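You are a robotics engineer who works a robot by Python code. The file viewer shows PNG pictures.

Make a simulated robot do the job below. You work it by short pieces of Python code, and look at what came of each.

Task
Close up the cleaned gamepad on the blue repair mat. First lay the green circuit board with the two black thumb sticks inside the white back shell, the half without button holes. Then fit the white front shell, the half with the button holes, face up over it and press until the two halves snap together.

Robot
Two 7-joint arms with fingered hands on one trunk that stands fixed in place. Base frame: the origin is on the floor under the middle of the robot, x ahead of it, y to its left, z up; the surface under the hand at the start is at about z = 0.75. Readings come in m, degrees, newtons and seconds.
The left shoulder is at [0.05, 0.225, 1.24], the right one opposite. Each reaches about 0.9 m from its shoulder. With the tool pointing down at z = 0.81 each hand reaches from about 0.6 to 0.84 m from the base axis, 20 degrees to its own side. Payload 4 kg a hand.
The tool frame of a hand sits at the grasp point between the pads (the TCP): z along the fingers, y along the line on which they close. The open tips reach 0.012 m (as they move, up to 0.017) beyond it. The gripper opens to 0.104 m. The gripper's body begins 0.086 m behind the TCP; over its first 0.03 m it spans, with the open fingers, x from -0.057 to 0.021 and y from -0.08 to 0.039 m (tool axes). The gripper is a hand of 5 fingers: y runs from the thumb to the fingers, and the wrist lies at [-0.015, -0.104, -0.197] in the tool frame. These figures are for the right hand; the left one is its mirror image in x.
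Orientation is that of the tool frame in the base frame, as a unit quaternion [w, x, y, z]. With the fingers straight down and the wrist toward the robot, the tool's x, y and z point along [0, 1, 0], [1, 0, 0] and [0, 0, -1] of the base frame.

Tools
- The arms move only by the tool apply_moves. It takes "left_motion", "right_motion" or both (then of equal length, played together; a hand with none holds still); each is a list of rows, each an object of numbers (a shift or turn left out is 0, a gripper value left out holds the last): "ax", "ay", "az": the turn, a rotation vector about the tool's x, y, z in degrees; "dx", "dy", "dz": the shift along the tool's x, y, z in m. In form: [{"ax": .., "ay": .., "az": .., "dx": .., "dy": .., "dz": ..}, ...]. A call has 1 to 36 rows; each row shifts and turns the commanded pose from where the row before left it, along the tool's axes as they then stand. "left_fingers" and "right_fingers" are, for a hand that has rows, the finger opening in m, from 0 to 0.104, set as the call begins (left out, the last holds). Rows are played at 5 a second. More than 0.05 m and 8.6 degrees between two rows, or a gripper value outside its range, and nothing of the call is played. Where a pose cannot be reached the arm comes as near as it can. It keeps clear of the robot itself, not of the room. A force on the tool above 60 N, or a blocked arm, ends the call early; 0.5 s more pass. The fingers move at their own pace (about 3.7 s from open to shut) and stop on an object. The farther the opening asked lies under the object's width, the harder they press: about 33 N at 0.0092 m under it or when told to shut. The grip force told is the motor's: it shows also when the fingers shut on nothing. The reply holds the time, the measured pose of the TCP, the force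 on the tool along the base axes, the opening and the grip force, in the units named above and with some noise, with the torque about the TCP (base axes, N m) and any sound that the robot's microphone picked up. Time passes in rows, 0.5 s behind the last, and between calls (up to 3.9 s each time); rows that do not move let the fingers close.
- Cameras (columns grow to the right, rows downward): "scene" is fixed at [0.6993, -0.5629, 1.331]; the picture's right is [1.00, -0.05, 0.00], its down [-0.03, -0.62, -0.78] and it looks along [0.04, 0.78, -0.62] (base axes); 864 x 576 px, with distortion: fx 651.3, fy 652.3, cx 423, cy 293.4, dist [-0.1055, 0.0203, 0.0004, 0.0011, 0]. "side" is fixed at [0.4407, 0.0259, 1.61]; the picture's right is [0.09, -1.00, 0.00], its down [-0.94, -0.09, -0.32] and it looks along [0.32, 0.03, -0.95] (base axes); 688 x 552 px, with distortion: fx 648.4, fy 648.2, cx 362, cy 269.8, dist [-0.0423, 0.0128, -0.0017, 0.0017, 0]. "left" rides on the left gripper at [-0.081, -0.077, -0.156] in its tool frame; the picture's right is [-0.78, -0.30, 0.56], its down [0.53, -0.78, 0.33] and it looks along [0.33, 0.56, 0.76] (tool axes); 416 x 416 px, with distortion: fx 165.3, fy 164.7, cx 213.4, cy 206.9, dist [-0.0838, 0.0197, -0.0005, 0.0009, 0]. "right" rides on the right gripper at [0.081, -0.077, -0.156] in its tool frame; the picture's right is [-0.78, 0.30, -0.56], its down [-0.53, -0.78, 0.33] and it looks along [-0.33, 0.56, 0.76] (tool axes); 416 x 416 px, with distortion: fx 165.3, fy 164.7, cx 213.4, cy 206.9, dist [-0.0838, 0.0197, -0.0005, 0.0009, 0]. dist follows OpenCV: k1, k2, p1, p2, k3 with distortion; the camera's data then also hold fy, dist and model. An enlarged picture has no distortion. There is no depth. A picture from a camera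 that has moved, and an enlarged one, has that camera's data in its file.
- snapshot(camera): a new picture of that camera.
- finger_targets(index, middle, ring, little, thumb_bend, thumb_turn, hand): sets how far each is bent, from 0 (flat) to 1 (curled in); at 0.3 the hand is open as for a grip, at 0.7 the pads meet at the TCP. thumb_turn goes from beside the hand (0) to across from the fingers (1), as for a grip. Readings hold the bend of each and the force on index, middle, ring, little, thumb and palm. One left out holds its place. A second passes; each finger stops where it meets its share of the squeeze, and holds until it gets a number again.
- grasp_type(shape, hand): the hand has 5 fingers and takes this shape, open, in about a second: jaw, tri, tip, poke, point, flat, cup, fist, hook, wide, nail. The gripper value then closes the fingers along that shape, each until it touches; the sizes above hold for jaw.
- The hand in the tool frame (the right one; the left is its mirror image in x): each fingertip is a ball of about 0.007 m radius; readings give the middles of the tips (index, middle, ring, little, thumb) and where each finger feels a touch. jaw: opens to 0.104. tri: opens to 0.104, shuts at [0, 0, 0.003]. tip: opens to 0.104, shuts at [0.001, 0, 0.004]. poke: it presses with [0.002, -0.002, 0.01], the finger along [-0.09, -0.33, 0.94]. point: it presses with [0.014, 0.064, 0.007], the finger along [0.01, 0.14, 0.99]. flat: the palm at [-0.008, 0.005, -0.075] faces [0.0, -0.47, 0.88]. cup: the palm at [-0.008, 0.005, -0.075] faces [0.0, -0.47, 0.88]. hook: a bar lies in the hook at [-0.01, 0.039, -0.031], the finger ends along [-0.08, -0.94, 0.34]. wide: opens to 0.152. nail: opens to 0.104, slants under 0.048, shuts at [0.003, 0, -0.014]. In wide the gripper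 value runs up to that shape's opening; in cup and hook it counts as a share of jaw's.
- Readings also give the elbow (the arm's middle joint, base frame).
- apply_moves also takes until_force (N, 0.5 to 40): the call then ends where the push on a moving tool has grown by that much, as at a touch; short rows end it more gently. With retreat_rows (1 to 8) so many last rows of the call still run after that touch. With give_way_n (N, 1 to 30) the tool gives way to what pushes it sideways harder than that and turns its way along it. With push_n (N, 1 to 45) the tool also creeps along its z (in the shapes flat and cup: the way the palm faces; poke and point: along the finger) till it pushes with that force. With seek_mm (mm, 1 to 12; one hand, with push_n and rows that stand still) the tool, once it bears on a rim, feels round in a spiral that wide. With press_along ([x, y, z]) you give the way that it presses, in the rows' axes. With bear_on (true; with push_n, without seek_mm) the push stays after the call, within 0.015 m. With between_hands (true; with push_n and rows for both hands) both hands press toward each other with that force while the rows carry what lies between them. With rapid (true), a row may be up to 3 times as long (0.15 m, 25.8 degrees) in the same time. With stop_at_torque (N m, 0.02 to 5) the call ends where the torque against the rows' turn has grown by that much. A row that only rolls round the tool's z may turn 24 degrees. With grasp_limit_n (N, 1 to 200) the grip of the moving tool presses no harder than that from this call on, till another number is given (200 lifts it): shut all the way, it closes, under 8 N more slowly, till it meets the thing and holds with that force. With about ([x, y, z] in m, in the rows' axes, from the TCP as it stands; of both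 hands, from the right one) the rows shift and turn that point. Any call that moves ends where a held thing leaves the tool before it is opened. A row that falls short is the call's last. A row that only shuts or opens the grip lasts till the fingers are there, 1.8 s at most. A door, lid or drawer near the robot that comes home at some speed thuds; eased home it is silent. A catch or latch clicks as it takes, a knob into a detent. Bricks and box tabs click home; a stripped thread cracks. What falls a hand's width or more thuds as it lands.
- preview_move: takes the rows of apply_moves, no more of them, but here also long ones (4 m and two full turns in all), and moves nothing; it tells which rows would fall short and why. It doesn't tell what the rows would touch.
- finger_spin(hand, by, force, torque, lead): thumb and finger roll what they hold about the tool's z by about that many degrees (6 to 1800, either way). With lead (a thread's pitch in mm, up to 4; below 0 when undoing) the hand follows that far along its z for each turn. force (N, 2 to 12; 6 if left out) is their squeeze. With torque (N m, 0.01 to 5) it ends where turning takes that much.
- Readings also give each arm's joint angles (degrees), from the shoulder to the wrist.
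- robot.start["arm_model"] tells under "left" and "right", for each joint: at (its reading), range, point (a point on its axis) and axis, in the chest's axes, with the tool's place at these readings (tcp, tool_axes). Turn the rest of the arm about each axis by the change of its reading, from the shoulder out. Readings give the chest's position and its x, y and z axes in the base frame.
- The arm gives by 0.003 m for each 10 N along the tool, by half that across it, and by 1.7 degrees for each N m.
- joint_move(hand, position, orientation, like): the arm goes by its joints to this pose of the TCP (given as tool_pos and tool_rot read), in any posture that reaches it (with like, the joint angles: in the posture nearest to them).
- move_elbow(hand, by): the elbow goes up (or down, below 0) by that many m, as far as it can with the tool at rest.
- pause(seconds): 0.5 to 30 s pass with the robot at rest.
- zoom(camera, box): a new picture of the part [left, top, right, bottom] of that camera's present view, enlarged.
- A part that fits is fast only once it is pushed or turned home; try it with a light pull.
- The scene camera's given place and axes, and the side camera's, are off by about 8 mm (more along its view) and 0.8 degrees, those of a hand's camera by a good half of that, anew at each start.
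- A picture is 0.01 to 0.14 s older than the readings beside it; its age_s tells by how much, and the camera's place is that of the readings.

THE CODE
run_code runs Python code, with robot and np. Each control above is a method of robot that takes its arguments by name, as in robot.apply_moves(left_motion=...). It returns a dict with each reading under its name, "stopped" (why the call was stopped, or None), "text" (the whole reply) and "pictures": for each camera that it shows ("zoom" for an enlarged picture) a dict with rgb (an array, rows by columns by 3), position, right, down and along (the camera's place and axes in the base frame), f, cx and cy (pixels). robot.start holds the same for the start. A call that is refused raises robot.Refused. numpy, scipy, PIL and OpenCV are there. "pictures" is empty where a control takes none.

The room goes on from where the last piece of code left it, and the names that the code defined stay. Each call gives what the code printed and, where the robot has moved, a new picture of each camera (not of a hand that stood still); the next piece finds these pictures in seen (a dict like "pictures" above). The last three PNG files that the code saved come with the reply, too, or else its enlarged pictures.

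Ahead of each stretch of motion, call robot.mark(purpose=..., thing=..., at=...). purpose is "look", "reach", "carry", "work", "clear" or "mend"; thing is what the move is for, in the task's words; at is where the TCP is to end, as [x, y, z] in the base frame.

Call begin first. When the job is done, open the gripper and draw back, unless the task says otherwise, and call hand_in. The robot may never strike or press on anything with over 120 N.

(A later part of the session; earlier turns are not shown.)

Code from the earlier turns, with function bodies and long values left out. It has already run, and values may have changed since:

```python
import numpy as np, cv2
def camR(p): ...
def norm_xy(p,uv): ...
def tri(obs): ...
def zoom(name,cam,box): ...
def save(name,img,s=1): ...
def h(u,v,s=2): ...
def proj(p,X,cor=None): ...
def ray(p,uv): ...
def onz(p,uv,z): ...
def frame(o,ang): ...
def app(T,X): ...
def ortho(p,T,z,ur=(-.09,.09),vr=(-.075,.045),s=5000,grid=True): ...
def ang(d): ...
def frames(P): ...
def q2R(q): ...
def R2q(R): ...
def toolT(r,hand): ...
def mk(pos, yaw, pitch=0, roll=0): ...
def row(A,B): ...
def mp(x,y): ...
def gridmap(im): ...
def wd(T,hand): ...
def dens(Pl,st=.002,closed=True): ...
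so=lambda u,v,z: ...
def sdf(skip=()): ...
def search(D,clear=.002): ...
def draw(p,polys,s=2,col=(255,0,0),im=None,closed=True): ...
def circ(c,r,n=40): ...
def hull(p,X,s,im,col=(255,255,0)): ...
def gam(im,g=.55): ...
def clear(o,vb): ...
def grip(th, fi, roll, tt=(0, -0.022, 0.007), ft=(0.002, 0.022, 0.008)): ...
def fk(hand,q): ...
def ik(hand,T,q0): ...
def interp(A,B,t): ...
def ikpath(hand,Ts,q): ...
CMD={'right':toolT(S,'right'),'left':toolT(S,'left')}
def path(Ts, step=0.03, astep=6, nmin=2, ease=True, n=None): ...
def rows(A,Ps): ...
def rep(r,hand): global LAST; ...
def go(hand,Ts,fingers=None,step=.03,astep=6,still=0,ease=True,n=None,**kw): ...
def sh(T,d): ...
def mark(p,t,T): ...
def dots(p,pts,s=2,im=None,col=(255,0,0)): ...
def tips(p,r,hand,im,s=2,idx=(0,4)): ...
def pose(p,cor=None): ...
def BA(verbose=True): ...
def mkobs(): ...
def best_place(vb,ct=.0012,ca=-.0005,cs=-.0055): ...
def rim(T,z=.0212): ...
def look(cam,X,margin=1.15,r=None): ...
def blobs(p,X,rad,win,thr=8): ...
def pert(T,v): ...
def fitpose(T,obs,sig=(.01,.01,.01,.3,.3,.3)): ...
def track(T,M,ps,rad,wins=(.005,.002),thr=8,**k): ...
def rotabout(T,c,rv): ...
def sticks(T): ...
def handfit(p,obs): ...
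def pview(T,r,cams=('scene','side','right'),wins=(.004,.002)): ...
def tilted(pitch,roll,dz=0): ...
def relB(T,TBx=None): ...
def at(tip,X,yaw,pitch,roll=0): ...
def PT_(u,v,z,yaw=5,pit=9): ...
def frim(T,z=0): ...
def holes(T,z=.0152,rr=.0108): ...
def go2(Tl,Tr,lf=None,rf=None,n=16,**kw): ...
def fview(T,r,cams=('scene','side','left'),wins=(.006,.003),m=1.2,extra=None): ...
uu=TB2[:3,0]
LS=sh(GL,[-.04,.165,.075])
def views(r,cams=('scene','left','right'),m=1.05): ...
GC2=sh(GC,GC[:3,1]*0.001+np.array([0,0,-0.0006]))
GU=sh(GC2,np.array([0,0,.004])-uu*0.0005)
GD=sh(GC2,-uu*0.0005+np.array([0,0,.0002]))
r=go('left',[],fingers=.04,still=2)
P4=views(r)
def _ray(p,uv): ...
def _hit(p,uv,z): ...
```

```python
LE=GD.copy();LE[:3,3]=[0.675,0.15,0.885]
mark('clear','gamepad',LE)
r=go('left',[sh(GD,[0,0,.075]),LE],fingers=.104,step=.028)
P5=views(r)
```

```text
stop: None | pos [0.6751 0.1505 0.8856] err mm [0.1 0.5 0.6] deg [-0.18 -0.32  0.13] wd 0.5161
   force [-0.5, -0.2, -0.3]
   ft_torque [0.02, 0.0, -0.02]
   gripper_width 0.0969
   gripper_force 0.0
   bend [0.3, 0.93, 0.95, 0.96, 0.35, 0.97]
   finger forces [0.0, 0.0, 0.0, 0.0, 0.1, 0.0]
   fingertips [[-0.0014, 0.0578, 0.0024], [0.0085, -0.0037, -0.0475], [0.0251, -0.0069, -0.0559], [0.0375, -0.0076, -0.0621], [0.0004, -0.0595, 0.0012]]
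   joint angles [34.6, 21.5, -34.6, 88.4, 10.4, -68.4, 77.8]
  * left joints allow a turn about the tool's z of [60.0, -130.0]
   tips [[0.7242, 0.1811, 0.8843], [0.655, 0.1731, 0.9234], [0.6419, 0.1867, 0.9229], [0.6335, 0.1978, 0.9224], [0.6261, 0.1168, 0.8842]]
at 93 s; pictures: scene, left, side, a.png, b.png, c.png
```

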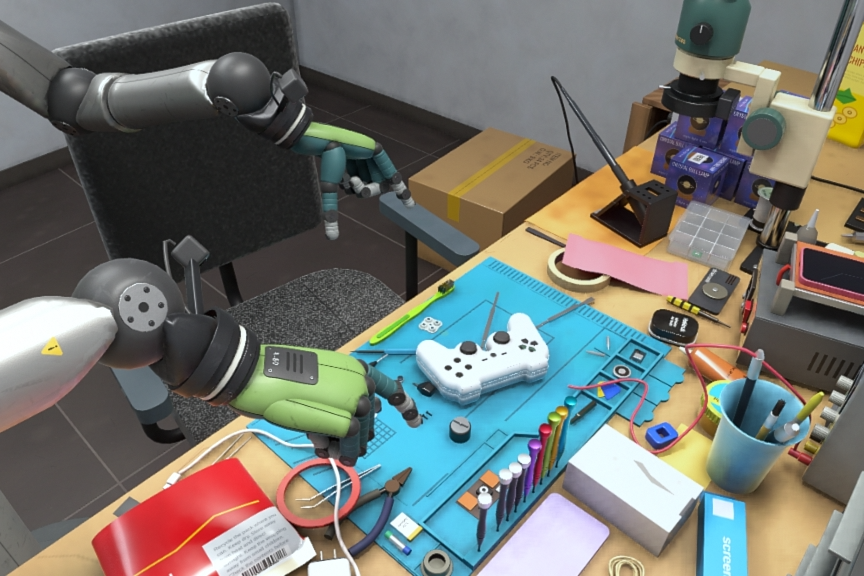

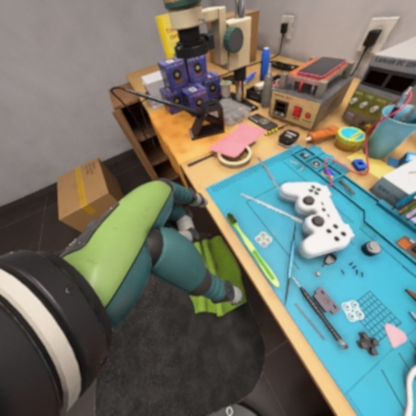

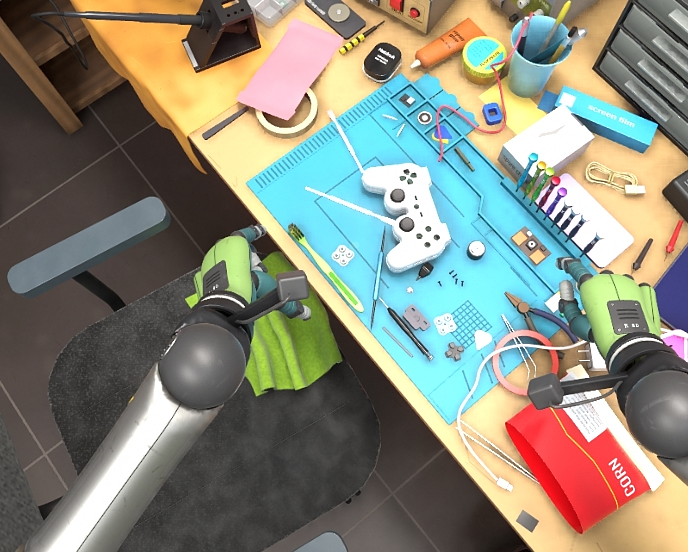

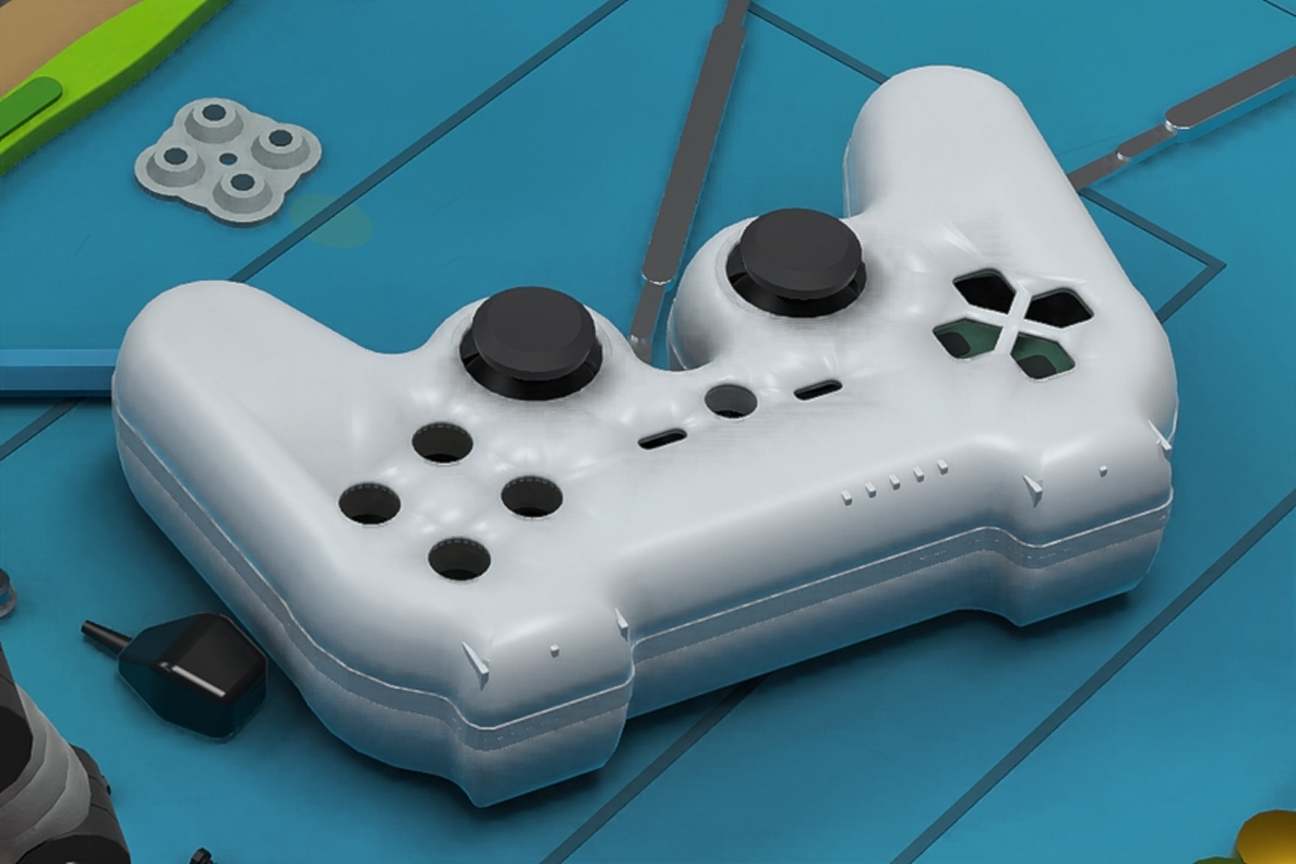

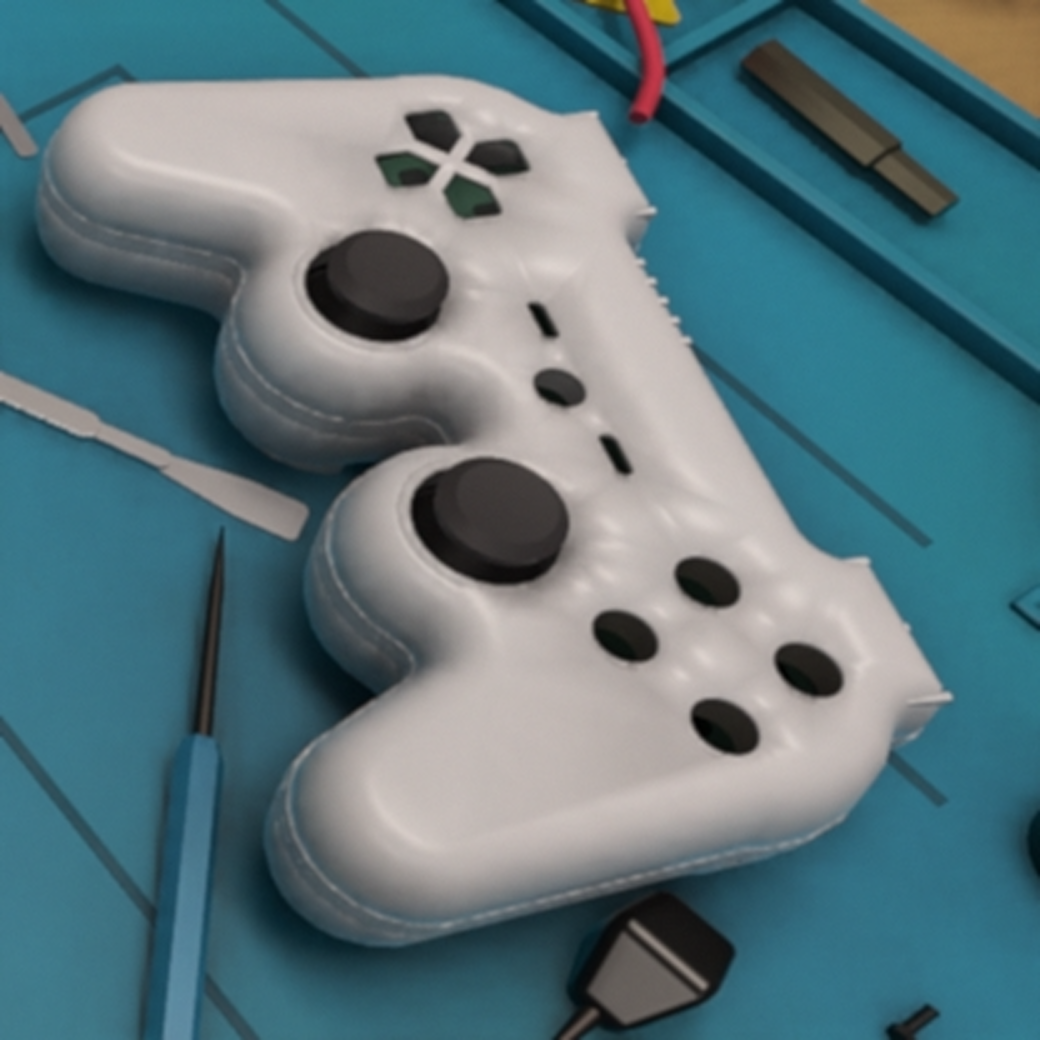

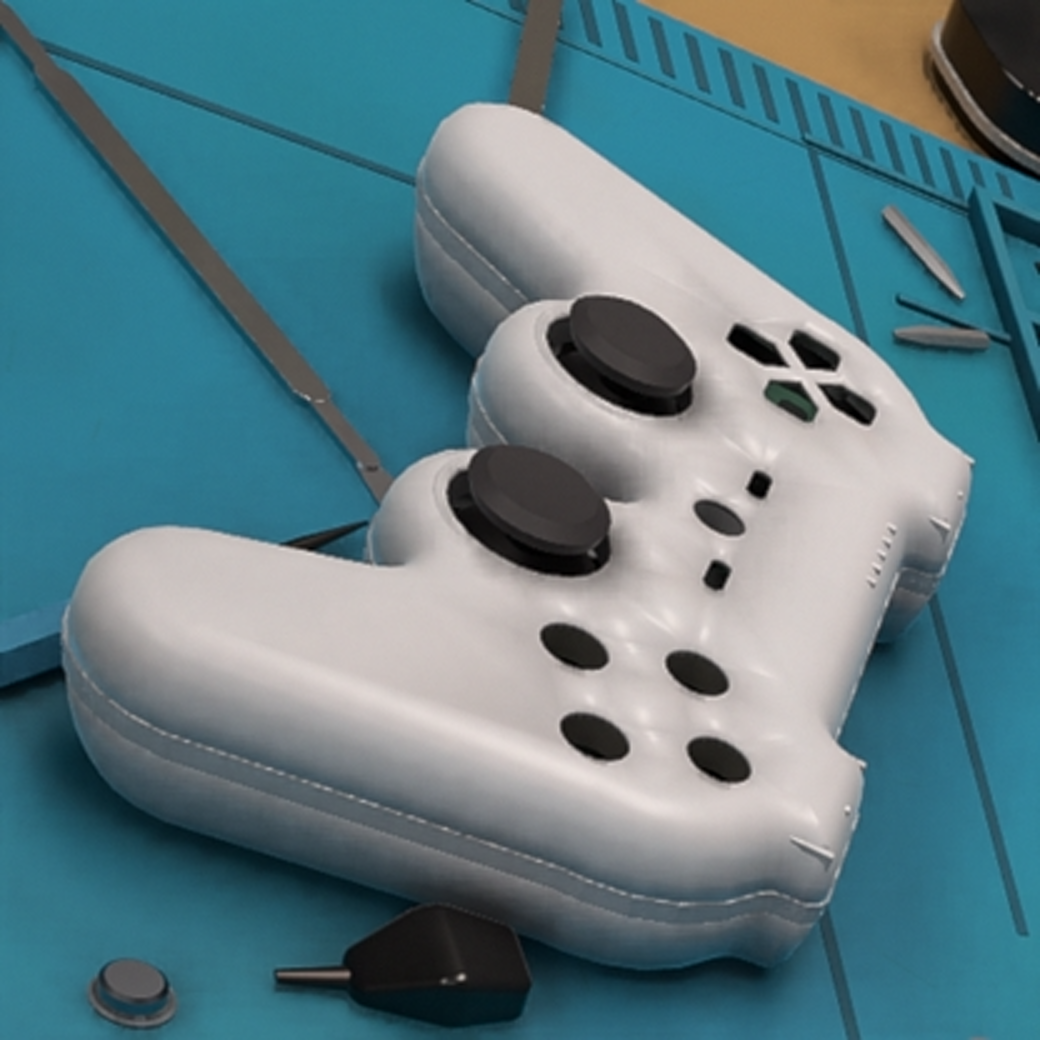

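```python
from PIL import Image
import cv2
a=robot.start['pictures']['side']['rgb'];b=seen['side']['rgb']
Image.fromarray(np.hstack([cv2.resize(np.array(x)[60:440,230:660],None,fx=2,fy=2,interpolation=cv2.INTER_CUBIC) for x in (a,b)])).save('a.png')
a=robot.start['pictures']['scene']['rgb'];b=seen['scene']['rgb']
Image.fromarray(np.hstack([cv2.resize(np.array(x)[240:576,280:720],None,fx=2,fy=2,interpolation=cv2.INTER_CUBIC) for x in (a,b)])).save('b.png')
def _tri(obs):
    A=np.zeros((3,3));bb=np.zeros(3)
    for p,uv in obs:
        o,d=_ray(p,uv);d/=np.linalg.norm(d);M=np.eye(3)-np.outer(d,d);A+=M;bb+=M@o
    return np.linalg.solve(A,bb)
print(_hit(seen['scene'],(480,548),.755),_hit(seen['side'],(580,262),.755),_tri([(seen['scene'],(484,499)),(seen['side'],(602,232))]))
T=CMD['right'];print(app(T,[[-0.058,.074,.011],[.024,.074,.011],[0,-.068,.011]]))
```

```text
[ 0.7715 -0.2304  0.755 ] [ 0.766  -0.2497  0.755 ] [ 0.7685 -0.2449  0.857 ]
[[ 0.7331 -0.2505  0.8721]
 [ 0.7259 -0.1688  0.8721]
 [ 0.5883 -0.2049  0.8499]]
at 93 s; pictures: a.png, b.png
```

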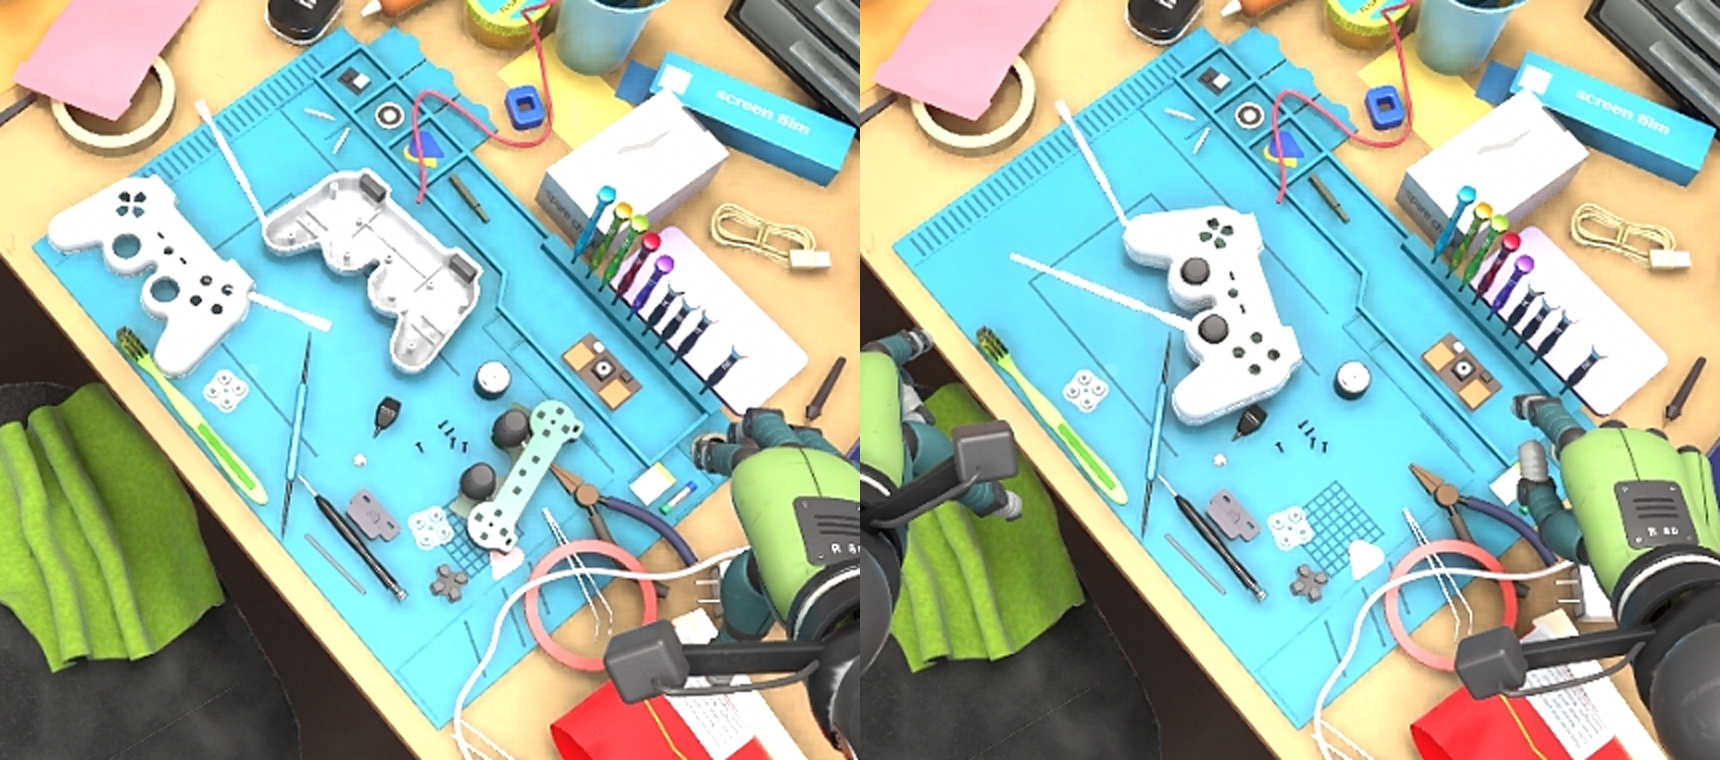

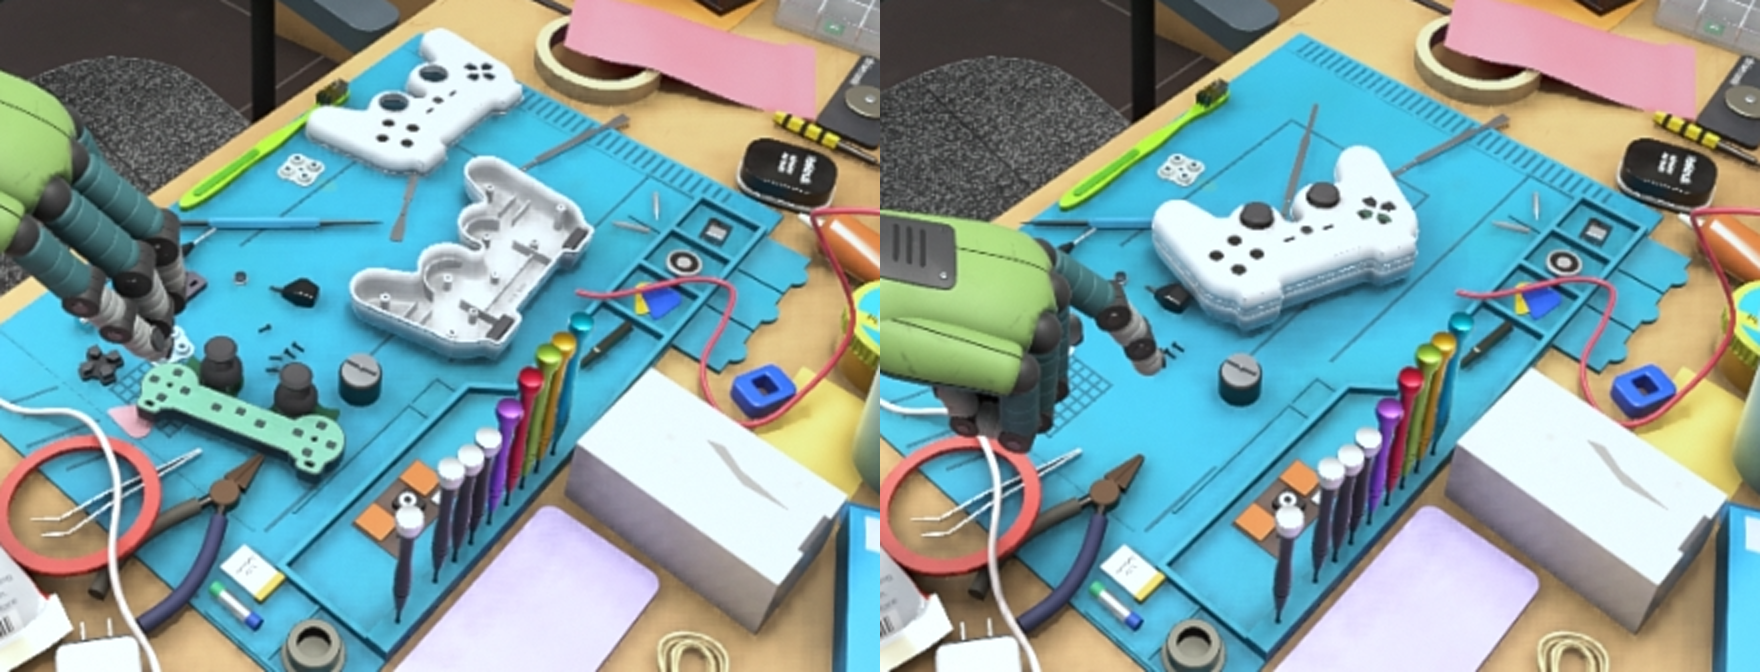

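```python
mark('clear','gamepad',CMD['right'])
r=robot.grasp_type(shape='jaw',hand='right');rep(r,'right')
```

```text
stop: None | pos [ 0.6546 -0.1995  0.8726] err mm [ 1.1 -0.3  1.2] deg [-0.42  0.38  0.09] wd 0.5097
   force [-0.3, -0.1, -0.5]
   ft_torque [0.01, 0.01, 0.02]
   gripper_width 0.0974
   gripper_force 0.0
   bend [0.3, 0.33, 0.37, 0.42, 0.34, 0.97]
   finger forces [0.1, 0.1, 0.0, 0.0, 0.0, 0.1]
   fingertips [[0.0076, 0.0594, 0.0038], [-0.0104, 0.055, 0.0049], [-0.0264, 0.0508, 0.0026], [-0.0431, 0.0468, -0.0143], [0.0015, -0.055, 0.0041]]
   joint angles [55.8, 42.0, -71.6, 90.0, 29.3, -52.5, 54.0]
   tips [[0.713, -0.1866, 0.8777], [0.7104, -0.2049, 0.876], [0.7074, -0.2213, 0.8778], [0.7024, -0.2384, 0.894], [0.6009, -0.2029, 0.8603]]
at 94 s; pictures: scene, right, side
```

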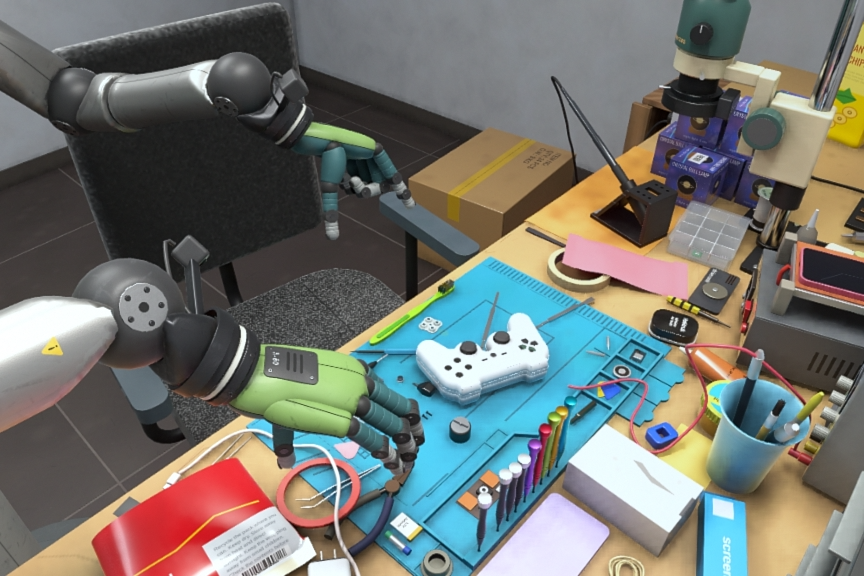

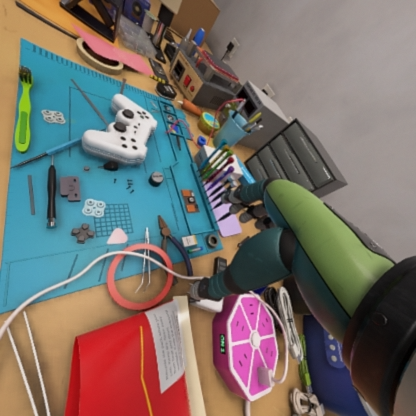

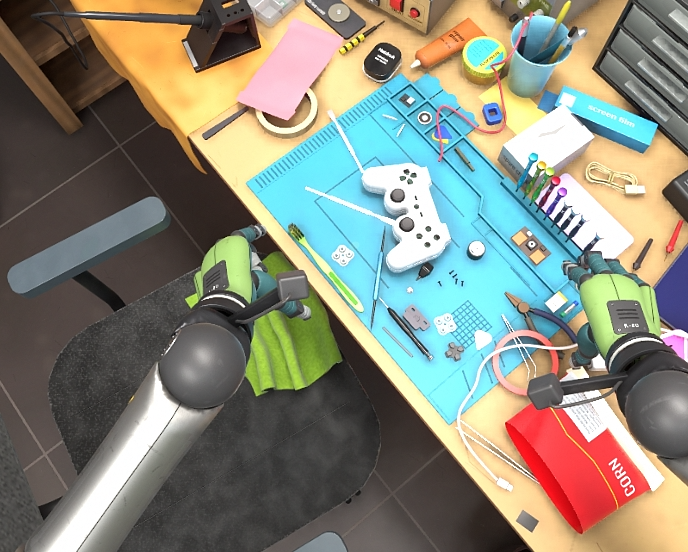

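Request:
hand_in()

```text
Handed in.
```

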